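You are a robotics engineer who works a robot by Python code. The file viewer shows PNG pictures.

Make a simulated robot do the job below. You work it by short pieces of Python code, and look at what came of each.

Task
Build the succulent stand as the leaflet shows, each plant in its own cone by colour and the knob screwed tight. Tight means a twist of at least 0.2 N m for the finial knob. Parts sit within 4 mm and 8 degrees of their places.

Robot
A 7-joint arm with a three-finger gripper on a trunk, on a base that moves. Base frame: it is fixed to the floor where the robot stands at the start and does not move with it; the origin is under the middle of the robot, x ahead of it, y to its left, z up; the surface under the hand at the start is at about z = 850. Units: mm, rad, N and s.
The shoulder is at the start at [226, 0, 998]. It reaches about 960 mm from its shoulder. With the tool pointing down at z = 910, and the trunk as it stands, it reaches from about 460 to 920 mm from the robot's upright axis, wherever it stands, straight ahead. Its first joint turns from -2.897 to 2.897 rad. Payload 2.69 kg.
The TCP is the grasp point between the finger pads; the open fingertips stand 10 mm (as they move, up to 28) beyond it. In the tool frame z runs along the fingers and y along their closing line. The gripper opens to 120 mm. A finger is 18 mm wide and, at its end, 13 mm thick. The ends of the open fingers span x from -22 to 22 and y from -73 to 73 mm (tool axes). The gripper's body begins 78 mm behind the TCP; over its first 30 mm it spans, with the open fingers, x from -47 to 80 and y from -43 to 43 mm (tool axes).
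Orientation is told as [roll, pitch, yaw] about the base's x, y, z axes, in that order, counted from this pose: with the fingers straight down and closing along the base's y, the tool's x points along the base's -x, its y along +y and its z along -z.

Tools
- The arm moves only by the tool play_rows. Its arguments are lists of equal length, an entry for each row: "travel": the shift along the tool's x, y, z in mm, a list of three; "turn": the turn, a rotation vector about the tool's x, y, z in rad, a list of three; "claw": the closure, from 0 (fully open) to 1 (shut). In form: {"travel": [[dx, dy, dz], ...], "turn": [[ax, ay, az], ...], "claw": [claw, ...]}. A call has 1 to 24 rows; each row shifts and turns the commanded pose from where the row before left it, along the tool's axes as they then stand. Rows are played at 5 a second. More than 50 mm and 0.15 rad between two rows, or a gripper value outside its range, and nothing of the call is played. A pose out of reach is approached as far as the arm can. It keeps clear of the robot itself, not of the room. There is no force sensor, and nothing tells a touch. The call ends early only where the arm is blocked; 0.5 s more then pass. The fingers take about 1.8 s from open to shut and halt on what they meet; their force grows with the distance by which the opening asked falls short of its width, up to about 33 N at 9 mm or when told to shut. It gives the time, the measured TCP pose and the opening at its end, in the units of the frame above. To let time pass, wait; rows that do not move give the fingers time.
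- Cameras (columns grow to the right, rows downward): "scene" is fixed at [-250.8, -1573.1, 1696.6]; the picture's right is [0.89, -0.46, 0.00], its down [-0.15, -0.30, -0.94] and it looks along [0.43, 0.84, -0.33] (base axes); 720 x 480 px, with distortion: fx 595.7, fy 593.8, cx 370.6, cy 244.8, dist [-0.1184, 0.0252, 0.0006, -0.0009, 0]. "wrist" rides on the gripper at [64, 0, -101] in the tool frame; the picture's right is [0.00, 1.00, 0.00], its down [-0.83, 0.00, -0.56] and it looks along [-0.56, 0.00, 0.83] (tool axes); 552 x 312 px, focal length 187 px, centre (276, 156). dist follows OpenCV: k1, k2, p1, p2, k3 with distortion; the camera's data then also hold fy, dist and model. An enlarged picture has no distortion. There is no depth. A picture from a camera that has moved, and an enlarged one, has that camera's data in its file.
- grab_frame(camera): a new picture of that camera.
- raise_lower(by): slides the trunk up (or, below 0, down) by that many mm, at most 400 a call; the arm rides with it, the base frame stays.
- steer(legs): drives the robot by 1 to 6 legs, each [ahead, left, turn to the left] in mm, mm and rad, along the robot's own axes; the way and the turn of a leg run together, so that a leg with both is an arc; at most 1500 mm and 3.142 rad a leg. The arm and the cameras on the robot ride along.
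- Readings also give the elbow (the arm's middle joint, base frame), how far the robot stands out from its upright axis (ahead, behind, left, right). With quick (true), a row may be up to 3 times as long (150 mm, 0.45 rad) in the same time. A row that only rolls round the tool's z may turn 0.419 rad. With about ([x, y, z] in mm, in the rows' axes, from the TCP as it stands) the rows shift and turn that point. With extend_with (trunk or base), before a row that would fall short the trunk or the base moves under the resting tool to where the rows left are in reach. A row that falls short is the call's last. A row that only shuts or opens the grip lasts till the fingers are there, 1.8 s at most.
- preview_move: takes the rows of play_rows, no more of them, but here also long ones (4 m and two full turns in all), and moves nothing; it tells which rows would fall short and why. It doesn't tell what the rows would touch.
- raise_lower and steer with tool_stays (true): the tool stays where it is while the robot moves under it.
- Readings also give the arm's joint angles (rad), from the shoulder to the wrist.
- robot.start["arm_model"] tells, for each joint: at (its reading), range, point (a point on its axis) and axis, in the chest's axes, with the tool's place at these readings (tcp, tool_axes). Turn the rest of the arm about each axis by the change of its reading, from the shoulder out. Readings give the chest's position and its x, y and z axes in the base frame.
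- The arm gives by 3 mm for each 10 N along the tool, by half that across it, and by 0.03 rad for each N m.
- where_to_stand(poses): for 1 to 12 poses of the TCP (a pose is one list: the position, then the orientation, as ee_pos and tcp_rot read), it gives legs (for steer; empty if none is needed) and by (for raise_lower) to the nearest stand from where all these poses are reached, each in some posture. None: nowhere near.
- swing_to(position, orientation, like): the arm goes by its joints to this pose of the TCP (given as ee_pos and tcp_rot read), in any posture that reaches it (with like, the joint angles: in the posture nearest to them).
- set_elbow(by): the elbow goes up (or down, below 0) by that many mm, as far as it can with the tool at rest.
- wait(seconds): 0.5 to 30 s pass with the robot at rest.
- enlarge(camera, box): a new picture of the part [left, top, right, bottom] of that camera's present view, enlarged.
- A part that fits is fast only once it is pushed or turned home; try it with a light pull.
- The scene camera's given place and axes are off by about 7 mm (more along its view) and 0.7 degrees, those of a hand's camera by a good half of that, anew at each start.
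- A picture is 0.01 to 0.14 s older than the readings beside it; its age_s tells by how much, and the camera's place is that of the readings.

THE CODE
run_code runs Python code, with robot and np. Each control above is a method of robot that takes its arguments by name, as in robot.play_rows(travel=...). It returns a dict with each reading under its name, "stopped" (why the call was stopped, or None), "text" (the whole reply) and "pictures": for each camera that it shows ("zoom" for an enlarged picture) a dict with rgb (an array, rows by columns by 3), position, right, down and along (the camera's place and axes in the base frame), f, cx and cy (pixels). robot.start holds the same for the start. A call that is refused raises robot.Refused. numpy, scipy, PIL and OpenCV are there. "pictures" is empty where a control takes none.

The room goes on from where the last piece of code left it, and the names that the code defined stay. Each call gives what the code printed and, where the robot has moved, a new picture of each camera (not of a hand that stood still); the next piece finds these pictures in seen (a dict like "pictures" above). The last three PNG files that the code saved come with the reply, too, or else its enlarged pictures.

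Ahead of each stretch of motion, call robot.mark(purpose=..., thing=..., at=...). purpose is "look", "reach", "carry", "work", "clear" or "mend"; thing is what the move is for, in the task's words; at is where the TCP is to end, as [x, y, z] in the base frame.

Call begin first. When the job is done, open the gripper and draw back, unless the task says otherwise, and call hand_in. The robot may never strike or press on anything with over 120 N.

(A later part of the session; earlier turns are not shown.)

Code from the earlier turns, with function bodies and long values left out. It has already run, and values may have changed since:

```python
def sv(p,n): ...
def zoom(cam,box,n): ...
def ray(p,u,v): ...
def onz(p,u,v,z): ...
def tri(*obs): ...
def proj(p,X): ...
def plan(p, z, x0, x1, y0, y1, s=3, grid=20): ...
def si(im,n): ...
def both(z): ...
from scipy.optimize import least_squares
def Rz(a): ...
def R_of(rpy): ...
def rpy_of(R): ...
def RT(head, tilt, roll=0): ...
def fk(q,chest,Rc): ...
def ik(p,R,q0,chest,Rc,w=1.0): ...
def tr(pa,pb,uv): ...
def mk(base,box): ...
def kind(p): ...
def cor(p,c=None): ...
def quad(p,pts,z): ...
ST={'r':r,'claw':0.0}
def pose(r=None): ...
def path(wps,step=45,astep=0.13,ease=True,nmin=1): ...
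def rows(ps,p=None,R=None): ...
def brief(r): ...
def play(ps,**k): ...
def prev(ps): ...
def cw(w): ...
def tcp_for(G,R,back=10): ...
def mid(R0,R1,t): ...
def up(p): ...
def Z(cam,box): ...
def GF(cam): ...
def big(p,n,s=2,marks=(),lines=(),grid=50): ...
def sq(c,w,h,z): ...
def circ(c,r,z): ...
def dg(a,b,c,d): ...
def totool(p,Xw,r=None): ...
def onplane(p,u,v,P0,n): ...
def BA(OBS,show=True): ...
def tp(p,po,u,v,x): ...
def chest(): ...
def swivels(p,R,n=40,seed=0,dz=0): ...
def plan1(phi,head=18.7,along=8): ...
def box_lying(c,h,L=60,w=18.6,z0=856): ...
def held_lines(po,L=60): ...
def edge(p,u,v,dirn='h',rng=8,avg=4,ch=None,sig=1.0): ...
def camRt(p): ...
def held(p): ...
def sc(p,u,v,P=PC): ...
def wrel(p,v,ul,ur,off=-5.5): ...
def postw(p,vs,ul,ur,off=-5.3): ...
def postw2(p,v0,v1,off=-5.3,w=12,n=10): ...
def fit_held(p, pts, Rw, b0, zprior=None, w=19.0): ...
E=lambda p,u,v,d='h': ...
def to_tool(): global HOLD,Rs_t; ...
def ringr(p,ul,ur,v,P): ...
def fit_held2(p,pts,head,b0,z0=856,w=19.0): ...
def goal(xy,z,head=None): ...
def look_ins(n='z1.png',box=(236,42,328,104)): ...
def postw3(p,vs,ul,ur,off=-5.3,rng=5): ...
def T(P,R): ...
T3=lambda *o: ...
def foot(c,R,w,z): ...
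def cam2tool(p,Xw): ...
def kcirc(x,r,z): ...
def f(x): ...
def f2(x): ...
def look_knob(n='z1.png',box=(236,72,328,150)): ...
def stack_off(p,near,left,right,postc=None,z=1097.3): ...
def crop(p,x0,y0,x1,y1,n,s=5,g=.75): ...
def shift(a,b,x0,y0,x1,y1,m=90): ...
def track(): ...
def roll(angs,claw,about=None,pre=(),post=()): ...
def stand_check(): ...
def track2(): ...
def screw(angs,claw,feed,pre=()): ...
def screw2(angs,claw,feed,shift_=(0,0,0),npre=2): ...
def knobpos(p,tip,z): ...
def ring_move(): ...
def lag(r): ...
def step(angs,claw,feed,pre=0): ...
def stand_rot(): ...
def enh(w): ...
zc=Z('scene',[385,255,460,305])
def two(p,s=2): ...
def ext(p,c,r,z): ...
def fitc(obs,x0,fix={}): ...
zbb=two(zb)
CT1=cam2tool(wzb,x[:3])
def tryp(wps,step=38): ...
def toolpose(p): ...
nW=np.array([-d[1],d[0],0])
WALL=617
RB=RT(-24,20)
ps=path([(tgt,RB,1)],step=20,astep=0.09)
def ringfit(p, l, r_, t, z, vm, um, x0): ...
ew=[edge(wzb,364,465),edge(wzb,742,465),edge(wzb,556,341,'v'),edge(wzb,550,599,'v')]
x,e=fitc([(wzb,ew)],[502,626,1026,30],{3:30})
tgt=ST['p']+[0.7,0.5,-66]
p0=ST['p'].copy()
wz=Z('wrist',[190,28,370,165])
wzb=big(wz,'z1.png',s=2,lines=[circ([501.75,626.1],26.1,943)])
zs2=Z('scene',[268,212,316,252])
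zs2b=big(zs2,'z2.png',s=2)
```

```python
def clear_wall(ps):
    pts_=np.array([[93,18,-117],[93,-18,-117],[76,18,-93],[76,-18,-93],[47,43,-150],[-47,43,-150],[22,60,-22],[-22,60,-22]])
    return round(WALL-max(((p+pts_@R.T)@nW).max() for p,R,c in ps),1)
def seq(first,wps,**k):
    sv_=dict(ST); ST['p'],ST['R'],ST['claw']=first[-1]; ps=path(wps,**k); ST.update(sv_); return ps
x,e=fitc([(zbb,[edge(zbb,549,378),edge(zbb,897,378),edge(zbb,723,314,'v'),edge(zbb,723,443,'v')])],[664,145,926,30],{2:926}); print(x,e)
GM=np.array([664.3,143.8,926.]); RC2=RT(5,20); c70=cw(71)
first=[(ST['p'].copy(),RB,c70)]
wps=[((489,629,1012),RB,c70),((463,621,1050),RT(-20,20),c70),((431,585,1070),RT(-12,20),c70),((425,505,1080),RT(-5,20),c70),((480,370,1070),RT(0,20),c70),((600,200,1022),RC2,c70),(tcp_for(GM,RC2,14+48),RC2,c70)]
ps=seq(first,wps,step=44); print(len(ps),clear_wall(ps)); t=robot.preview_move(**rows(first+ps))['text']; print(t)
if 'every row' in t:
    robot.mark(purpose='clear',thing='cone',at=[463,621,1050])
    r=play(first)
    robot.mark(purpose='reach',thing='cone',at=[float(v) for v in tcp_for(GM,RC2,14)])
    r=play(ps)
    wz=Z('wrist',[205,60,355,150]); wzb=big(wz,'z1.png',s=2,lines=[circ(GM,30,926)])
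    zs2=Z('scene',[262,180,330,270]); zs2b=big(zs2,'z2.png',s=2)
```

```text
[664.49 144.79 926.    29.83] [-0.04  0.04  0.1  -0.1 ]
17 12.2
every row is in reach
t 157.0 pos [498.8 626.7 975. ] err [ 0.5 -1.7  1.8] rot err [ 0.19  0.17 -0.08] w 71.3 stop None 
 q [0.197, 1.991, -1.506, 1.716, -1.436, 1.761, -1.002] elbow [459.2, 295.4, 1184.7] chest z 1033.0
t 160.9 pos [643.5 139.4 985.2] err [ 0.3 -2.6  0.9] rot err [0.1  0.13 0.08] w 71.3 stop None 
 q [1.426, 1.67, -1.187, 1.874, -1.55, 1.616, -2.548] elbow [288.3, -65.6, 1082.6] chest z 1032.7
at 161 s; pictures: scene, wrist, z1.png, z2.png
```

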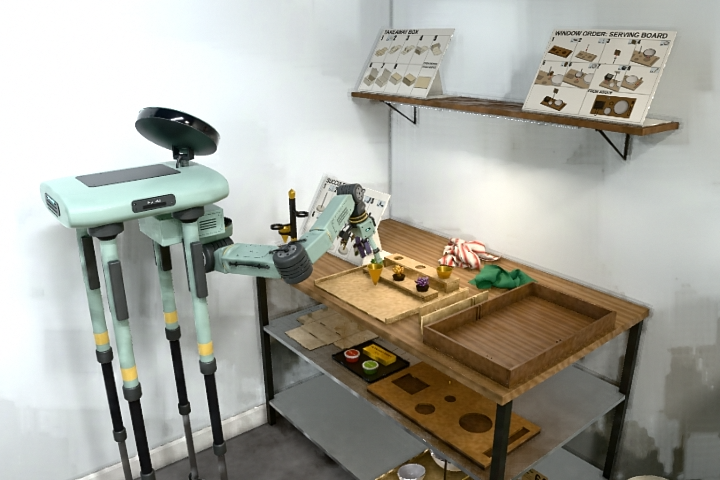

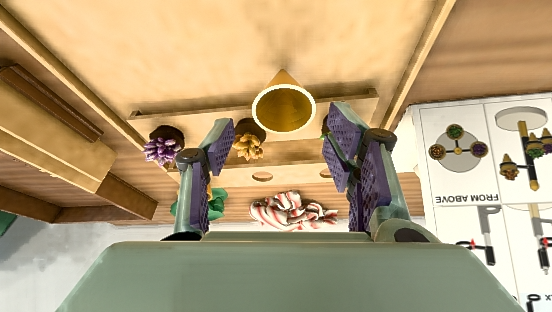

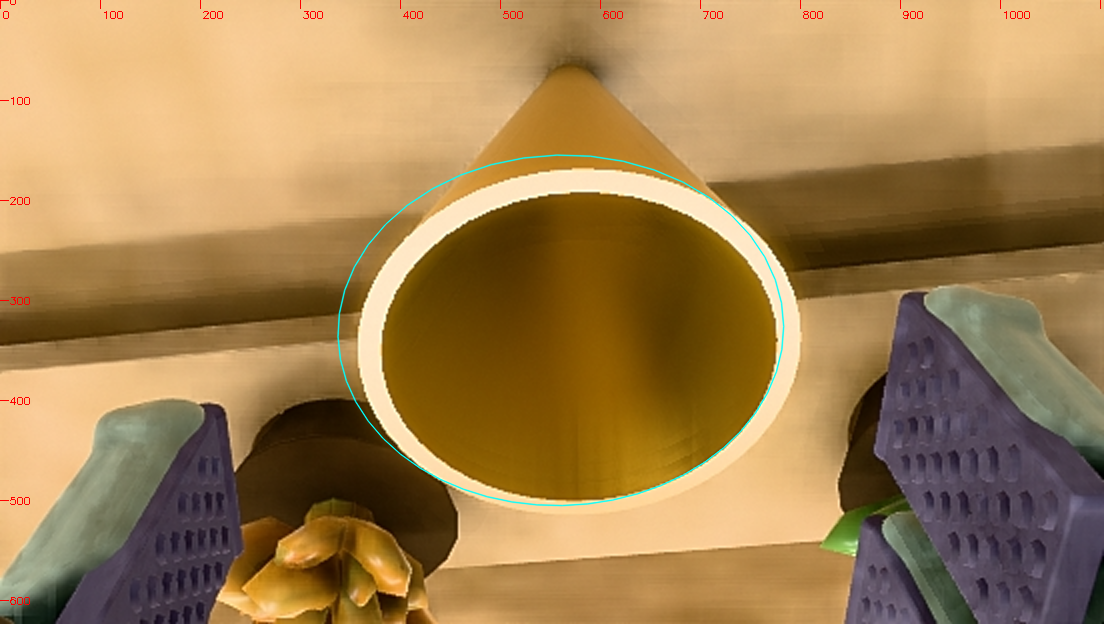

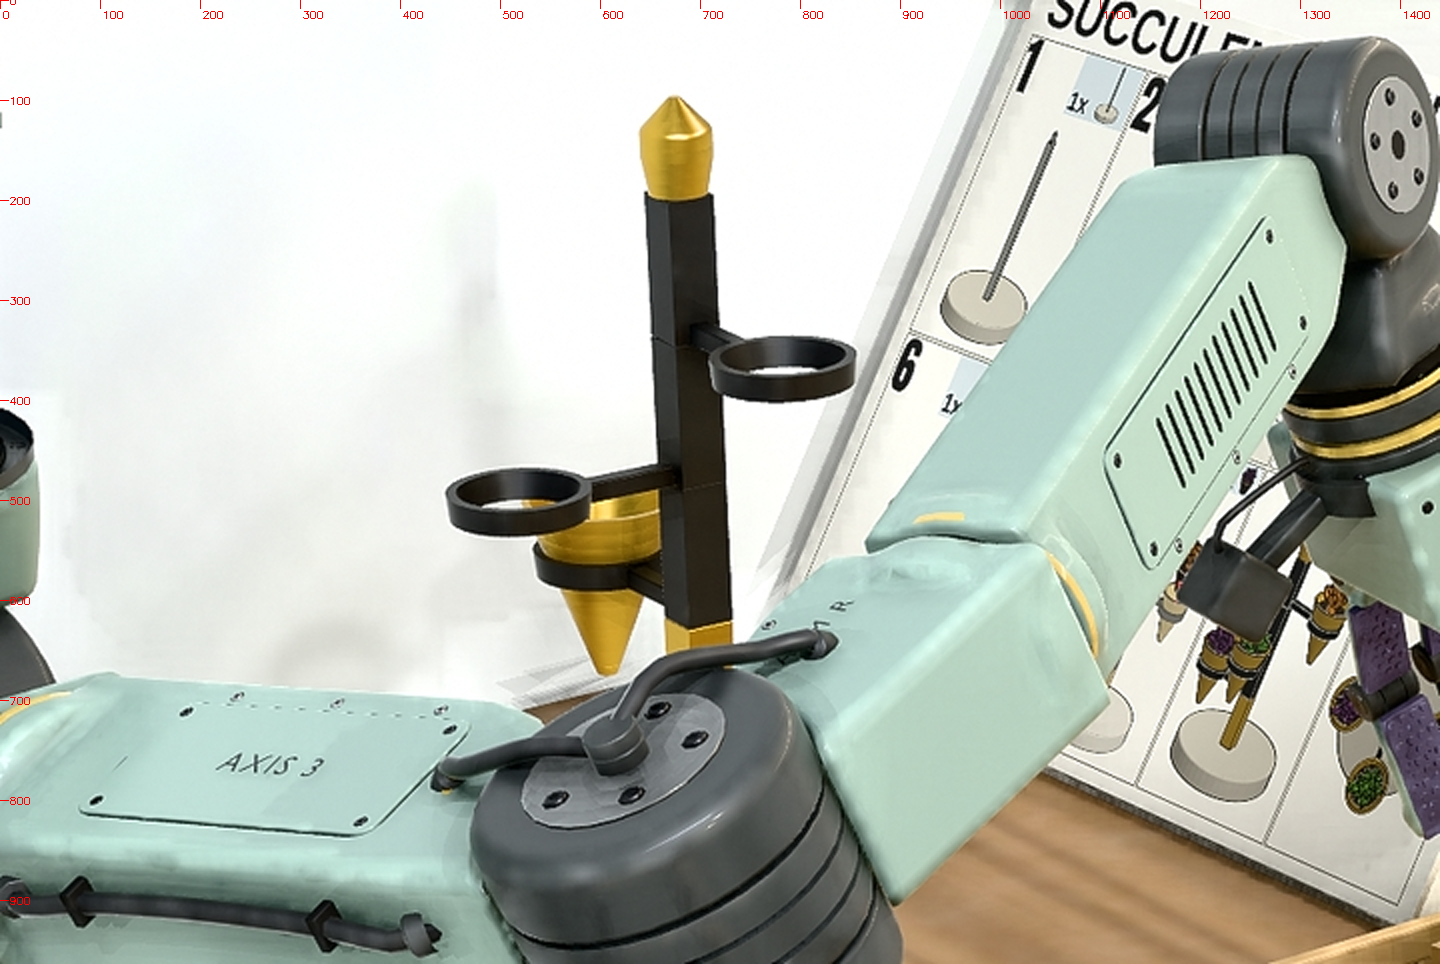

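```python
ew=[edge(wzb,358,345),edge(wzb,801,335),edge(wzb,585,169,'v'),edge(wzb,575,514,'v')]
x,e=fitc([(wzb,ew)],[664,145,926,30],{3:30}); ct=cam2tool(wzb,x[:3]); print(ew,x,e,ct)
d=ct-np.array([0,0.5,13.0]); print(d)
tgt=ST['p']+RC2@d; p0=ST['p'].copy(); lat=RC2@np.array([d[0],d[1],0])
r=play([(p0+lat*a+RC2[:,2]*d[2]*s,RC2,c70) for a,s in ((.7,.22),(1,.58),(1,.87),(1,1))])
wz=Z('wrist',[190,62,370,164]); wzb=big(wz,'z1.png',s=2,lines=[circ(x[:2],30,x[2])])
```

```text
[358.0, 801.0, 168.3, 506.3] [666.38 146.62 924.59  30.  ] [ 0.27 -0.27 -0.31  0.41] [-0.894  4.551 64.889]
[-0.894  4.051 51.889]
t 162.1 pos [661.5 146.1 937.5] err [ 0.2 -1.5  1.7] rot err [-0.    0.   -0.02] w 71.3 stop None 
 q [1.398, 1.616, -1.278, 1.874, -1.635, 1.55, -2.536] elbow [295.8, -61.8, 1059.4] chest z 1032.7
at 162 s; pictures: scene, wrist, z1.png
```

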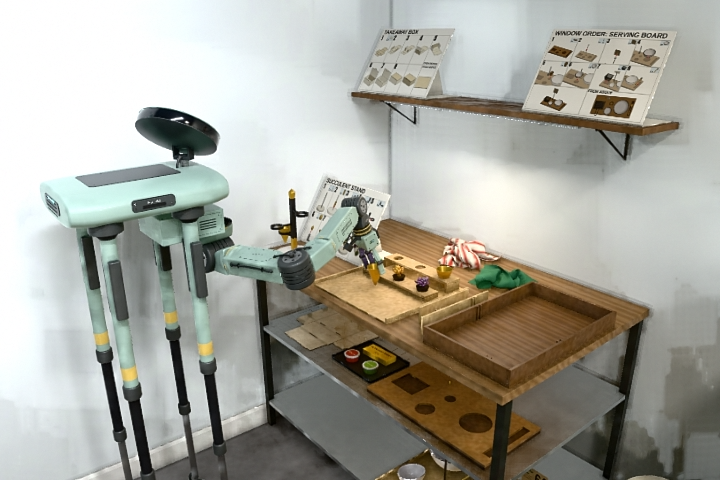

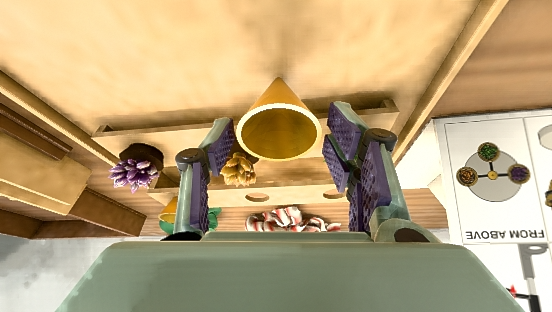

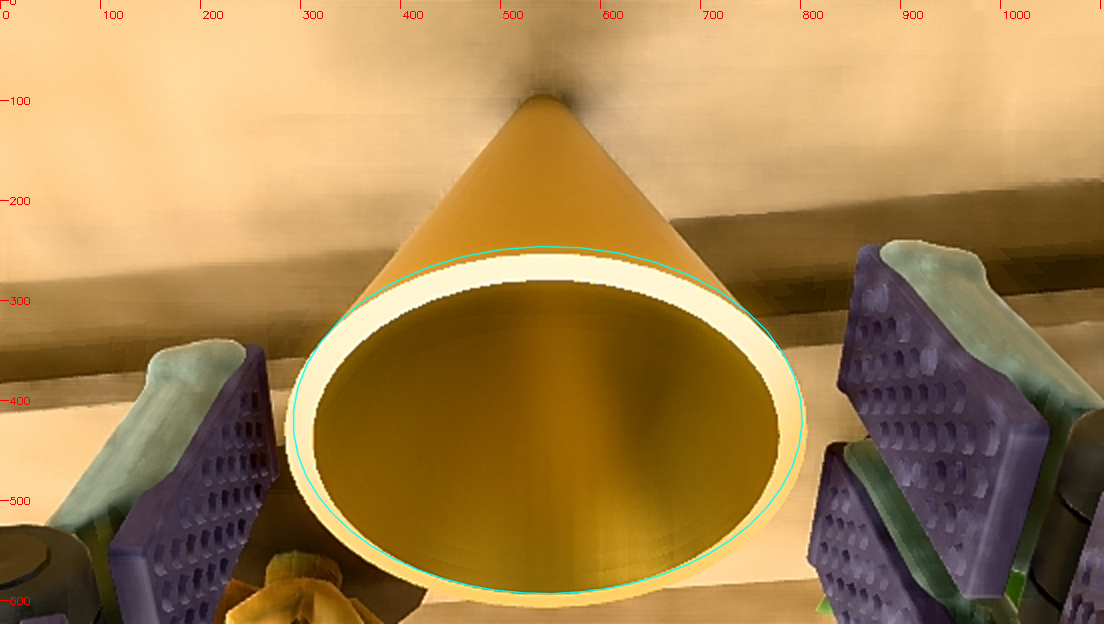

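```python
ew=[edge(wzb,285,430,rng=5),edge(wzb,807,425,rng=5),edge(wzb,550,254,'v',rng=5),edge(wzb,547,608,'v',rng=5)]
x,e=fitc([(wzb,ew)],[664,145,926,30],{3:30}); ct=cam2tool(wzb,x[:3]); print(ew,x,e,ct)
g=ST['p']+RC2@np.array([ct[0]*.8,(ct[1]-0.5)*.8,0])
if np.abs(ct[:2]-[0,.5]).max()<3:
    r=play([(g,RC2,cw(67)),(g,RC2,1.0),(g,RC2,1.0)])
    robot.mark(purpose='carry',thing='cone',at=[440,542,1031])
    r=play([(g+[0,0,d],RC2,1.0) for d in (3,11,26,45)])
    wz=Z('wrist',[190,62,370,164]); wzb=big(wz,'z1.png',s=2)
    zb3=Z('scene',[340,230,404,290]); zb3b=big(zb3,'z2.png',s=2)
```

```text
[284.4, 802.9, 253.9, 608.0] [665.02 146.   927.68  30.  ] [-0.12  0.12  0.15 -0.21] [ 0.578 -0.806 11.43 ]
t 163.1 pos [660.6 144.6 938.6] err [-0.4 -1.9  3. ] rot err [-0.    0.   -0.07] w 58.4 stop None 
 q [1.401, 1.616, -1.278, 1.876, -1.635, 1.55, -2.538] elbow [299.3, -63.3, 1059.4] chest z 1032.7
t 164.3 pos [660.6 146.2 982. ] err [-0.4 -0.3  1.4] rot err [-0.    0.   -0.02] w 58.4 stop None 
 q [1.382, 1.681, -1.211, 1.827, -1.564, 1.599, -2.55] elbow [299.1, -58.0, 1083.3] chest z 1032.7
at 164 s; pictures: scene, wrist, z1.png, z2.png
```

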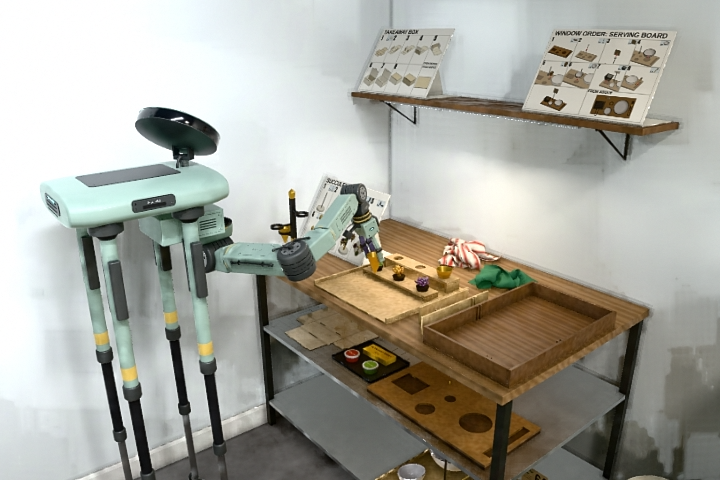

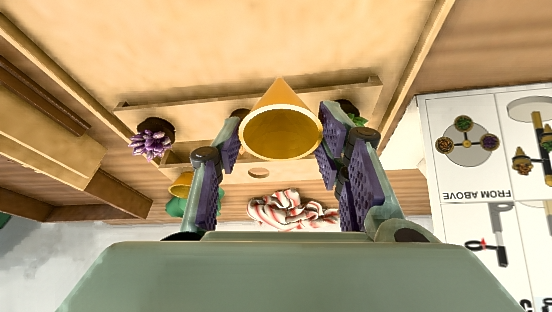

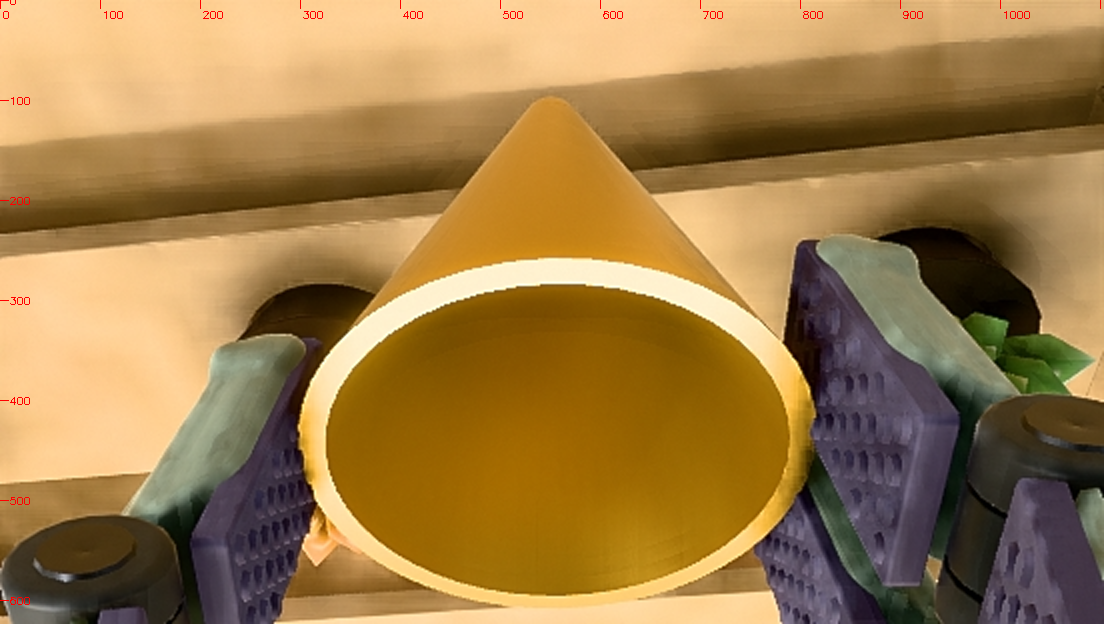

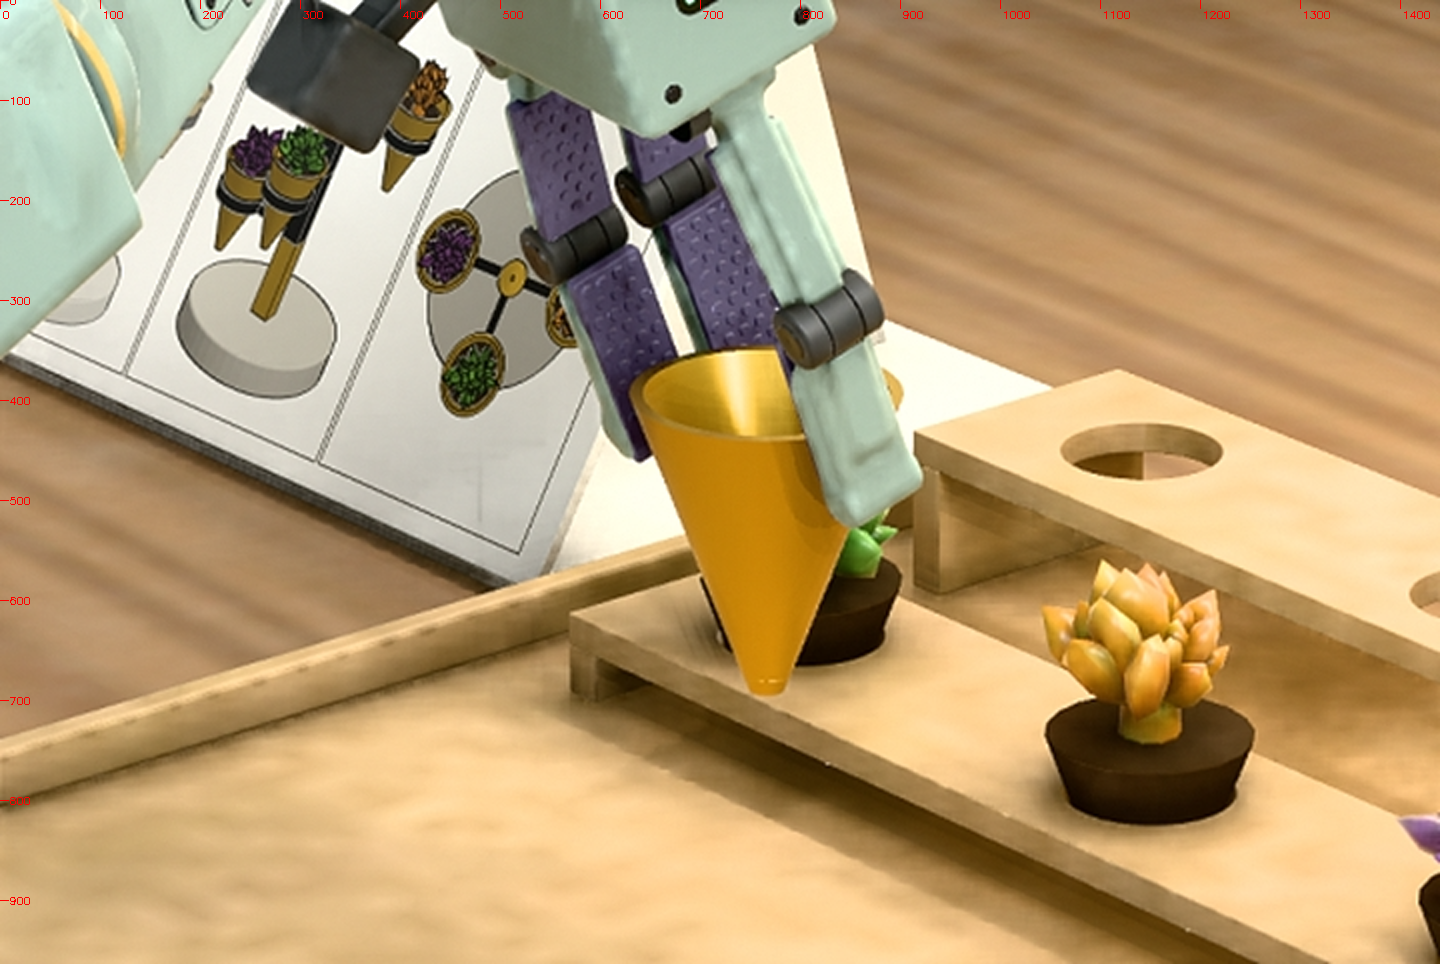

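```python
ew=[edge(wzb,299,430,rng=4),edge(wzb,817,425,rng=4),edge(wzb,560,258,'v',rng=5),edge(wzb,557,608,'v',rng=4)]
x,e=fitc([(wzb,ew)],[664,145,970,30],{3:30}); CT2=cam2tool(wzb,x[:3]); print(ew,x,e,CT2)
RB=RT(10,20); R2=np.array([445.,543.])
wps=[((600,212,1033),RT(6,20),1),((490,370,1090),RT(8,20),1),((449,475,1099),RB,1),(np.array([R2[0],R2[1]+1.3,1081])-RB@CT2,RB,1)]
ps=path(wps,step=38); t=robot.preview_move(**rows(ps))['text']; print(len(ps),t,clear_wall(ps))
if 'every row' in t:
    r=play(ps)
    wz=Z('wrist',[190,28,370,165]); wzb=big(wz,'z1.png',s=2,lines=[circ(R2,26.1,997.5)])
    zs2=Z('scene',[258,195,326,250]); zs2b=big(zs2,'z2.png',s=2,lines=[circ(R2,26.1,997.5)])
```

```text
[298.2, 814.1, 258.0, 608.0] [663.93 147.42 970.68  30.  ] [-0.07  0.07  0.09 -0.13] [-0.002  0.642 12.115]
15 every row is in reach 115.4
t 167.8 pos [ 441.7  542.7 1094.1] err [ 0.7 -0.2  1.7] rot err [-0.11 -0.02 -0.01] w 58.4 stop None 
 q [0.534, 2.058, -1.058, 1.974, -1.265, 1.819, -1.539] elbow [434.6, 189.3, 1221.0] chest z 1032.5
at 168 s; pictures: scene, wrist, z1.png, z2.png
```

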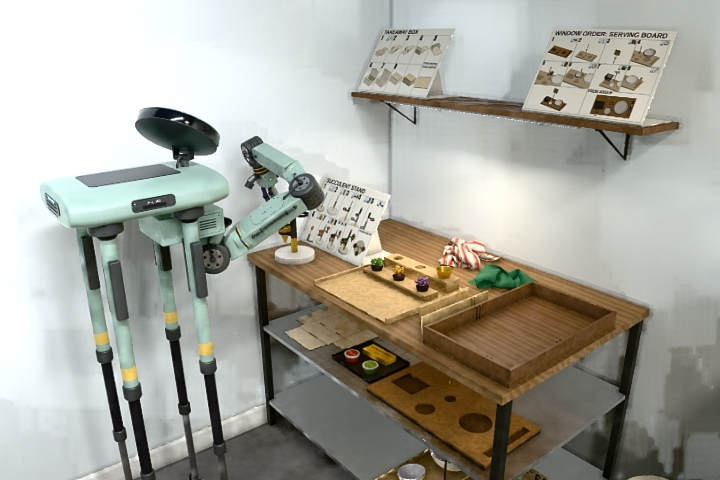

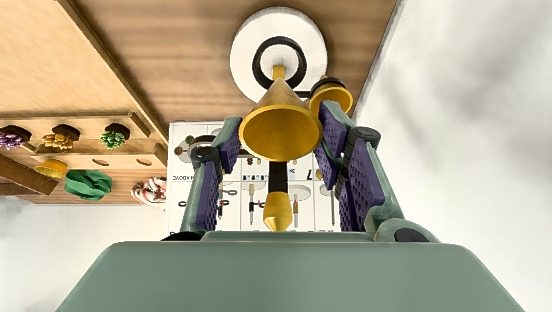

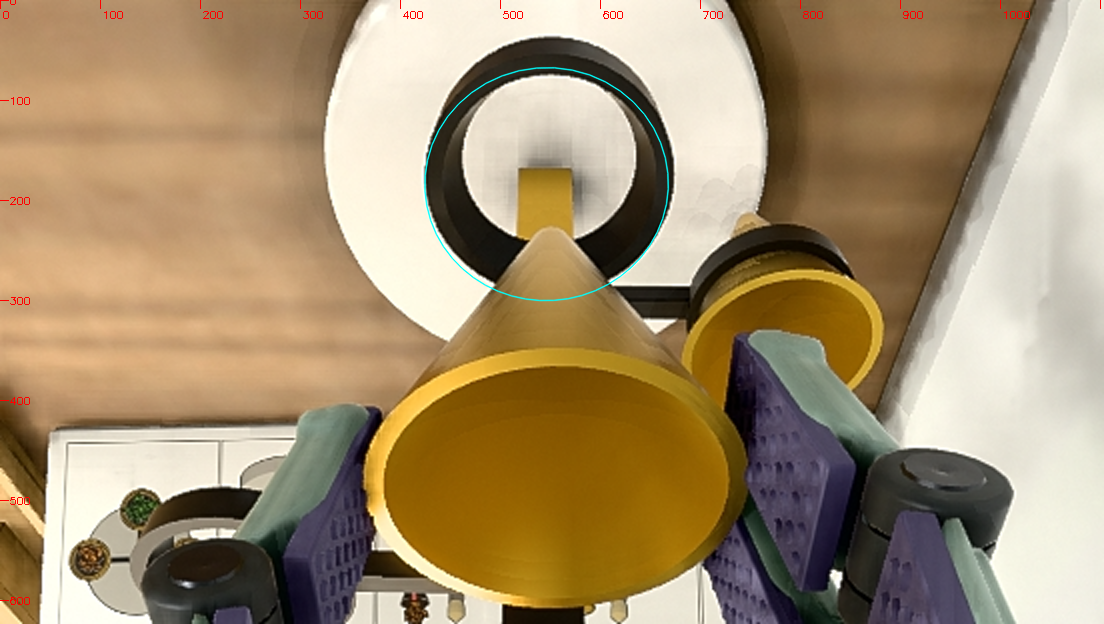

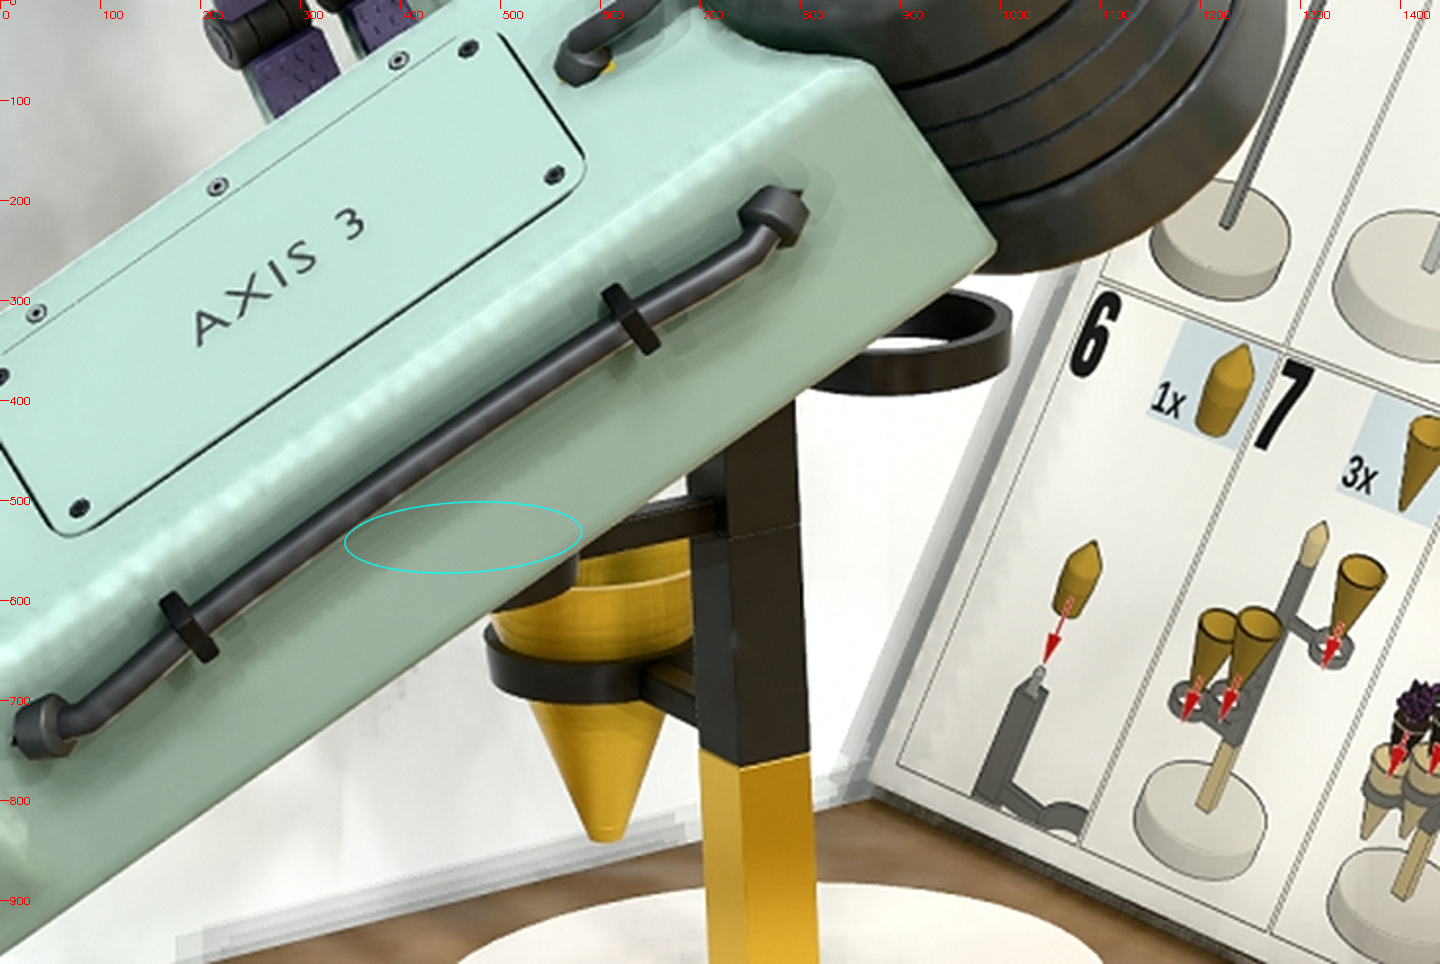

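```python
rf=ringfit(wzb,425,674,37,997.5,172,552,R2); print(rf)
ew=[edge(wzb,364,473,rng=4),edge(wzb,747,473,rng=4),edge(wzb,556,348,'v'),edge(wzb,550,607,'v',rng=4)]
x,e=fitc([(wzb,ew)],[445,543,1082,30],{3:30}); print('cone',x,e,cam2tool(wzb,x[:3]))
print('tip pred',ext(wzb,x[:2],4,x[2]-70), 'seen top',edge(wzb,550,227,'v',avg=2))
# first cone: tip vs ring in scene
print('ring1 bottom edge',ext(zs2b,[502.5,626],26.1,932.5),edge(zs2b,590,703,'v'),' tip',ext(zs2b,[502.5,626],4,893),edge(zs2b,605,842,'v',avg=2))
```

```text
(array([442.99, 543.4 , 998.85]), array([ 0.27, -0.27, -0.05,  0.67]), [426.6, 673.9, 36.8])
cone [ 445.93  544.93 1083.09   30.  ] [-0.06  0.06  0.07 -0.11] [-0.079  0.755 11.992]
tip pred [534.902 573.699 226.925 262.055] seen top 226.4
ring1 bottom edge [483.601 708.852 636.664 707.308] 705.2  tip [587.635 621.963 825.388 836.648] 842.8
at 168 s; pictures: none, as the robot has not moved
```

```python
p0=ST['p'].copy(); lat=np.array([-2.7,-1.1,0])
robot.mark(purpose='carry',thing='cone',at=[float(v) for v in p0+lat+[0,0,-66]])
r=play([(p0+lat*min(1,2.5*s)+[0,0,-66*s],RB,1.0) for s in (.18,.45,.70,.87,.96,1.0)])
wz=Z('wrist',[190,28,370,165]); wzb=big(wz,'z1.png',s=2,lines=[circ(rf[0][:2],26.1,rf[0][2])])
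print(ringfit(wzb,397,705,245,997.5,365,552,R2))
```

```text
t 169.2 pos [ 439.2  541.7 1028.9] err [ 0.9 -0.1  2.5] rot err [ 0.04 -0.22 -0.03] w 58.4 stop None 
 q [0.553, 1.99, -1.15, 2.117, -1.347, 1.726, -1.461] elbow [445.5, 179.9, 1191.8] chest z 1032.5
(array([442.65, 542.67, 997.74]), array([ 0.03, -0.03, -0.01,  0.12]), [401.0, 704.8, 248.2])
at 169 s; pictures: scene, wrist, z1.png
```

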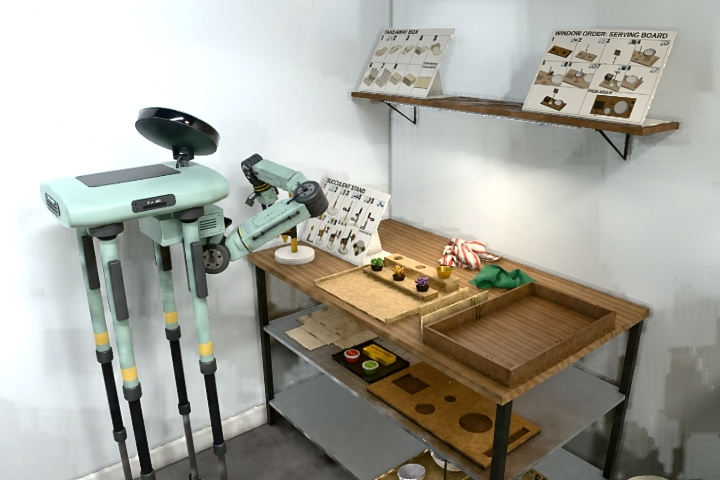

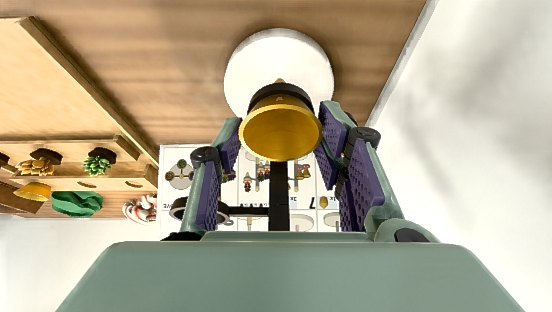

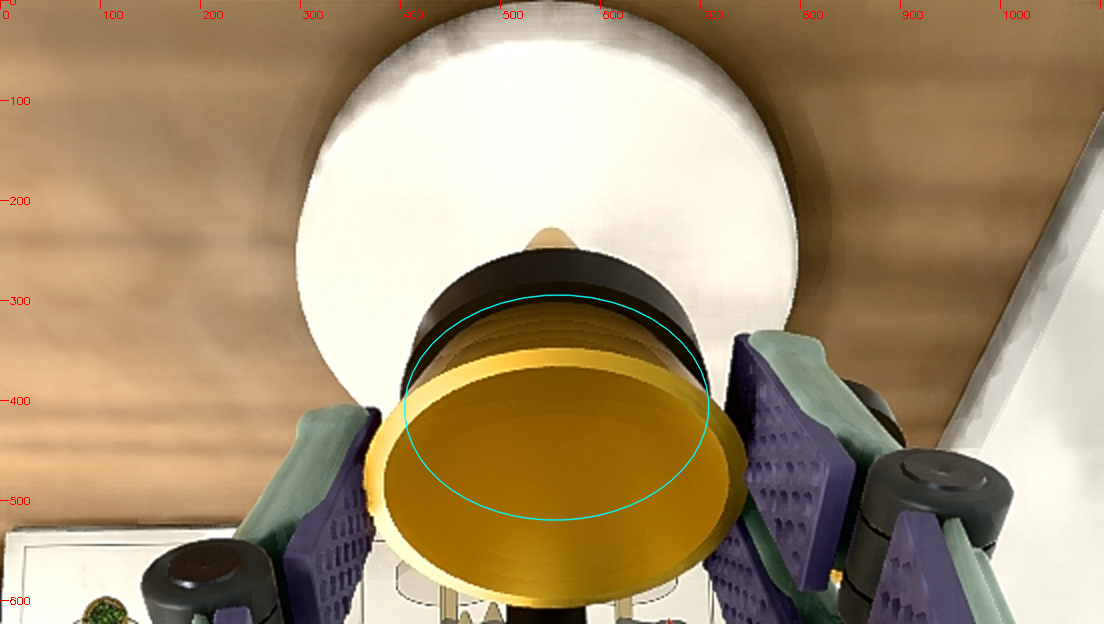

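```python
zcb=two(zc)
x,e=fitc([(zcb,[edge(zcb,972,268),edge(zcb,1302,268),edge(zcb,1137,206,'v'),edge(zcb,1137,331,'v')])],[867,14,926,30],{2:926}); print(x,e)
for t_ in (20,25,30):
    for nm,G,R in [('cR',(867.5,13.7,926),RT(-18,t_)),('r3',(528,485,1072),RT(58,t_)),('r3hi',(528,485,1138),RT(58,t_))]:
        print(t_,nm); swivels(tcp_for(G,R,13),R,n=10)
```

```text
[866.48  11.87 926.    29.68] [-0.05  0.05  0.13 -0.12]
20 cR
     [ 0.7   1.46 -0.51  0.67 -2.63  1.69 -2.98] [ 458.  105. 1024.]
     [ 0.84  1.61 -1.11  0.67 -2.03  1.55 -2.84] [ 440.   73. 1061.]
     [ 0.86  1.85 -1.84  0.67 -1.3   1.3  -2.82] [ 428.   74. 1124.]
20 r3
     [ 0.6   1.59 -0.8   1.91 -1.47  1.99 -2.62] [ 473.  145. 1062.]
     [ 0.63  1.62 -0.83  1.91 -1.44  1.95 -2.63] [ 469.  137. 1072.]
     [ 0.91  2.01 -1.1   1.91 -1.12  1.49 -2.76] [ 396.   78. 1199.]
20 r3hi
     [ 0.6   1.76 -0.77  1.76 -1.36  1.99 -2.65] [ 463.  150. 1124.]
     [ 0.6   1.76 -0.77  1.76 -1.36  1.99 -2.65] [ 463.  150. 1124.]
     [ 0.86  2.07 -1.02  1.76 -1.06  1.62 -2.8 ] [ 394.   96. 1221.]
25 cR
     [ 0.72  1.35 -0.45  0.87 -2.71  1.71 -2.96] [450.  97. 985.]
     [ 0.94  1.57 -1.14  0.87 -2.04  1.49 -2.74] [ 422.   44. 1046.]
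     [ 0.97  1.86 -1.77  0.87 -1.41  1.21 -2.7 ] [ 407.   44. 1127.]
25 r3
     [ 0.6   1.51 -0.74  1.98 -1.53  1.99 -2.62] [ 474.  145. 1036.]
     [ 0.67  1.58 -0.81  1.98 -1.47  1.88 -2.63] [ 464.  121. 1062.]
     [ 0.96  1.97 -1.07  1.98 -1.16  1.42 -2.75] [ 390.   61. 1189.]
25 r3hi
     [ 0.59  1.68 -0.7   1.83 -1.43  1.99 -2.64] [ 469.  149. 1099.]
     [ 0.63  1.72 -0.75  1.83 -1.39  1.93 -2.65] [ 461.  136. 1112.]
     [ 0.91  2.03 -0.98  1.83 -1.09  1.54 -2.78] [ 390.   79. 1210.]
30 cR
     [ 0.76  1.27 -0.47  1.03 -2.71  1.68 -2.93] [440.  86. 957.]
     [ 1.01  1.54 -1.18  1.03 -2.05  1.43 -2.66] [ 405.   22. 1036.]
     [ 1.05  1.86 -1.74  1.03 -1.5   1.12 -2.6 ] [ 389.   23. 1128.]
30 r3
     [ 0.59  1.43 -0.68  2.04 -1.6   1.99 -2.62] [ 474.  147. 1010.]
     [ 0.71  1.55 -0.8   2.04 -1.5   1.82 -2.63] [ 459.  107. 1049.]
     [ 1.    1.93 -1.05  2.04 -1.2   1.35 -2.73] [ 384.   44. 1177.]
30 r3hi
     [ 0.58  1.61 -0.64  1.89 -1.5   1.99 -2.63] [ 473.  150. 1074.]
     [ 0.68  1.69 -0.73  1.89 -1.41  1.86 -2.64] [ 458.  120. 1101.]
     [ 0.96  1.99 -0.95  1.89 -1.13  1.47 -2.76] [ 386.   62. 1198.]
at 169 s; pictures: none, as the robot has not moved
```

```python
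GR=np.array([867.5,13.5,926.]); RC3=RT(-18,26)
first=[(ST['p'].copy(),RB,c70)]
wps=[((430,540,1064),RB,c70),((428,482,1088),RT(8,20),c70),((490,360,1085),RT(3,21),c70),((660,165,1047),RT(-9,24),c70),((800,48,1008),RT(-17,26),c70),(tcp_for(GR,RC3,13+48),RC3,c70)]
ps=seq(first,wps,step=46); print(len(ps),clear_wall(ps)); t=robot.preview_move(**rows(first+ps))['text']; print(t)
if 'every row' in t:
    robot.mark(purpose='clear',thing='cone',at=[430,540,1064])
    r=play(first)
    robot.mark(purpose='reach',thing='cone',at=[float(v) for v in tcp_for(GR,RC3,13)])
    r=play(ps)
    wz=Z('wrist',[205,60,355,150]); wzb=big(wz,'z1.png',s=2,lines=[circ(GR,30,926)])
    zs2=Z('scene',[262,180,330,270]); zs2b=big(zs2,'z2.png',s=2)
```

```text
18 115.3
every row is in reach
t 170.0 pos [ 439.2  541.5 1028.9] err [ 0.9 -0.3  2.5] rot err [ 0.04 -0.22 -0.15] w 70.9 stop None 
 q [0.553, 1.99, -1.15, 2.117, -1.347, 1.726, -1.461] elbow [445.5, 179.9, 1191.8] chest z 1032.5
t 174.1 pos [840.5  21.7 983.4] err [-1.6 -0.1  2.6] rot err [0.18 0.23 0.23] w 70.9 stop None 
 q [1.04, 1.721, -1.335, 1.004, -1.782, 1.454, -2.653] elbow [396.7, 20.8, 1094.8] chest z 1035.1
at 174 s; pictures: scene, wrist, z1.png, z2.png
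```

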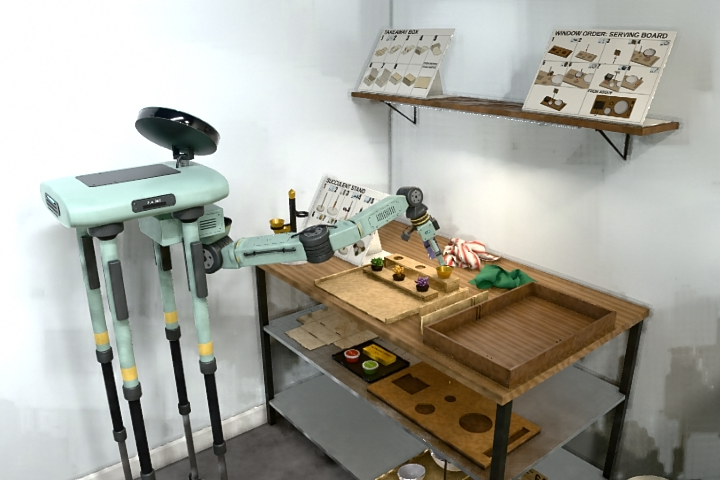

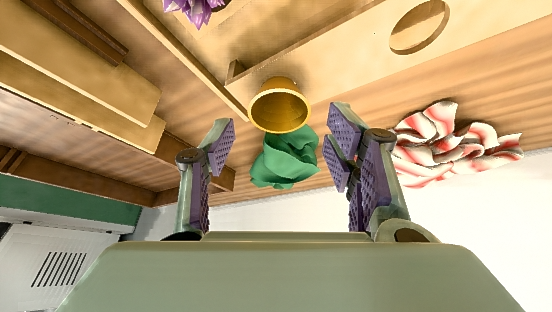

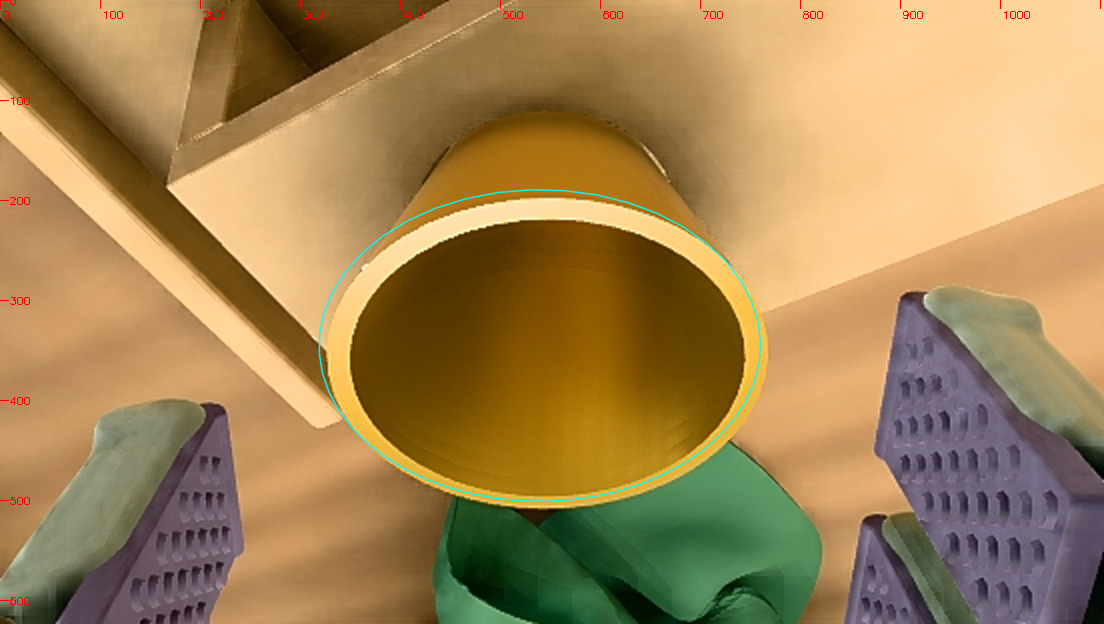

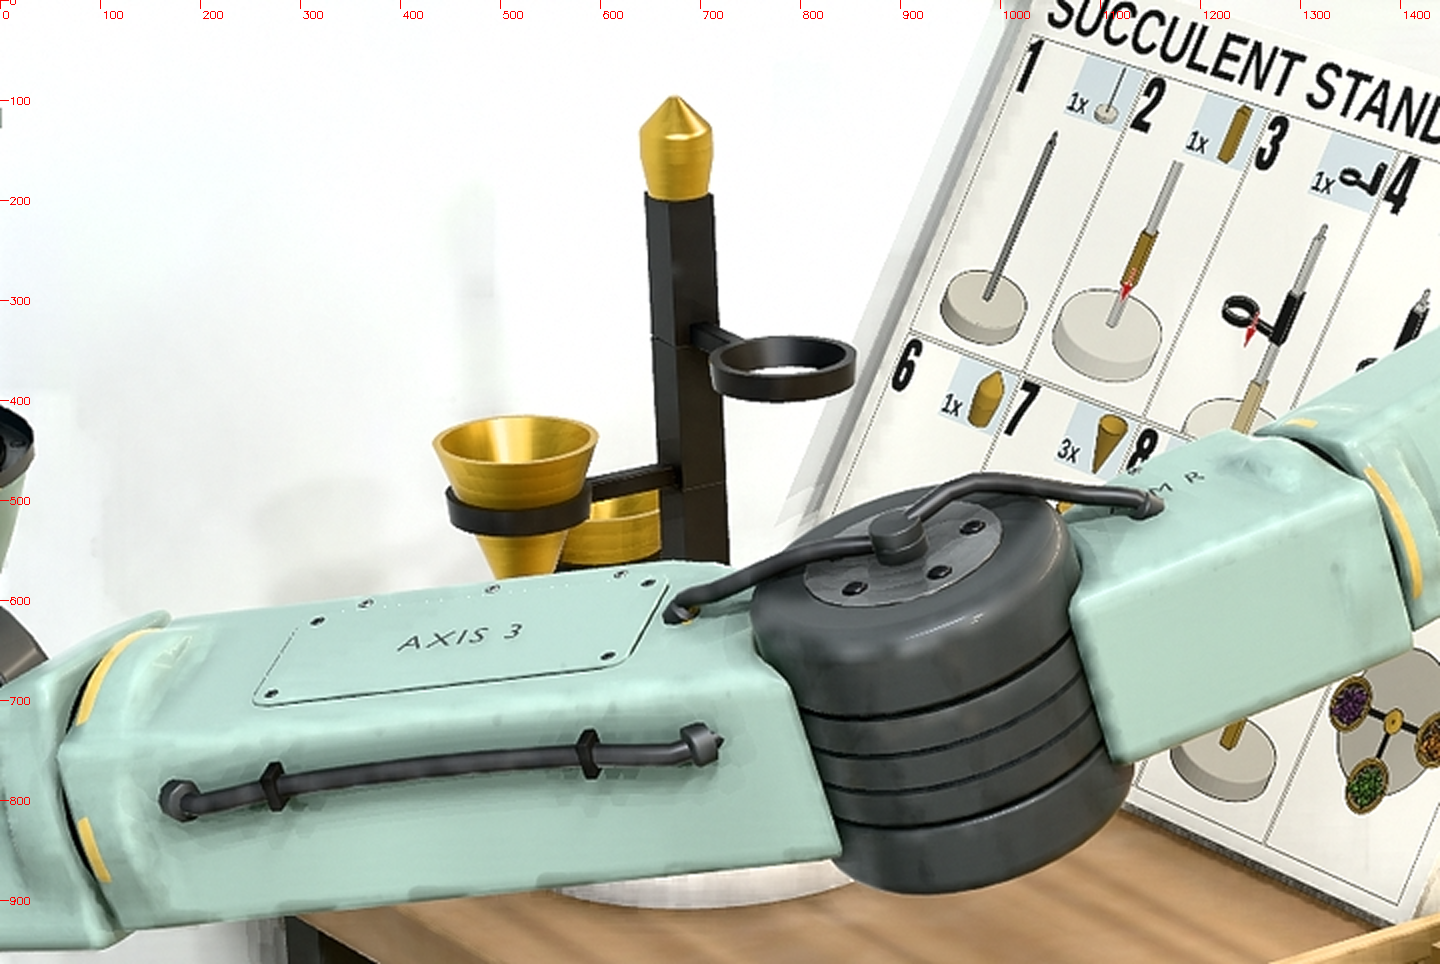

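```python
ew=[edge(wzb,327,355,rng=4),edge(wzb,768,355,rng=4),edge(wzb,548,197,'v',rng=4),edge(wzb,548,509,'v',rng=4)]
x,e=fitc([(wzb,ew)],[867,14,926,30],{3:30}); ct=cam2tool(wzb,x[:3]); print(ew,x,e,ct)
d=ct-np.array([0,0.6,13.5]); print(d)
p0=ST['p'].copy(); lat=RC3@np.array([d[0],d[1],0])
r=play([(p0+lat*a+RC3[:,2]*d[2]*s,RC3,c70) for a,s in ((.7,.22),(1,.58),(1,.87),(1,1))])
wz=Z('wrist',[190,62,370,164]); wzb=big(wz,'z1.png',s=2,lines=[circ(x[:2],30,x[2])])
zc2=Z('scene',[400,235,475,295]); big(zc2,'z2.png',s=2)
```

```text
[326.5, 768.0, 198.0, 508.4] [868.2   14.33 926.97  30.  ] [-0.04  0.04  0.04 -0.06] [-2.228  0.174 62.706]
[-2.228 -0.426 49.206]
t 175.4 pos [864.2  13.  939.2] err [-0.2 -1.1  1.6] rot err [0.03 0.1  0.18] w 70.9 stop None 
 q [0.981, 1.67, -1.374, 0.888, -1.808, 1.375, -2.705] elbow [413.1, 36.4, 1078.3] chest z 1035.1
at 175 s; pictures: scene, wrist, z1.png, z2.png
```

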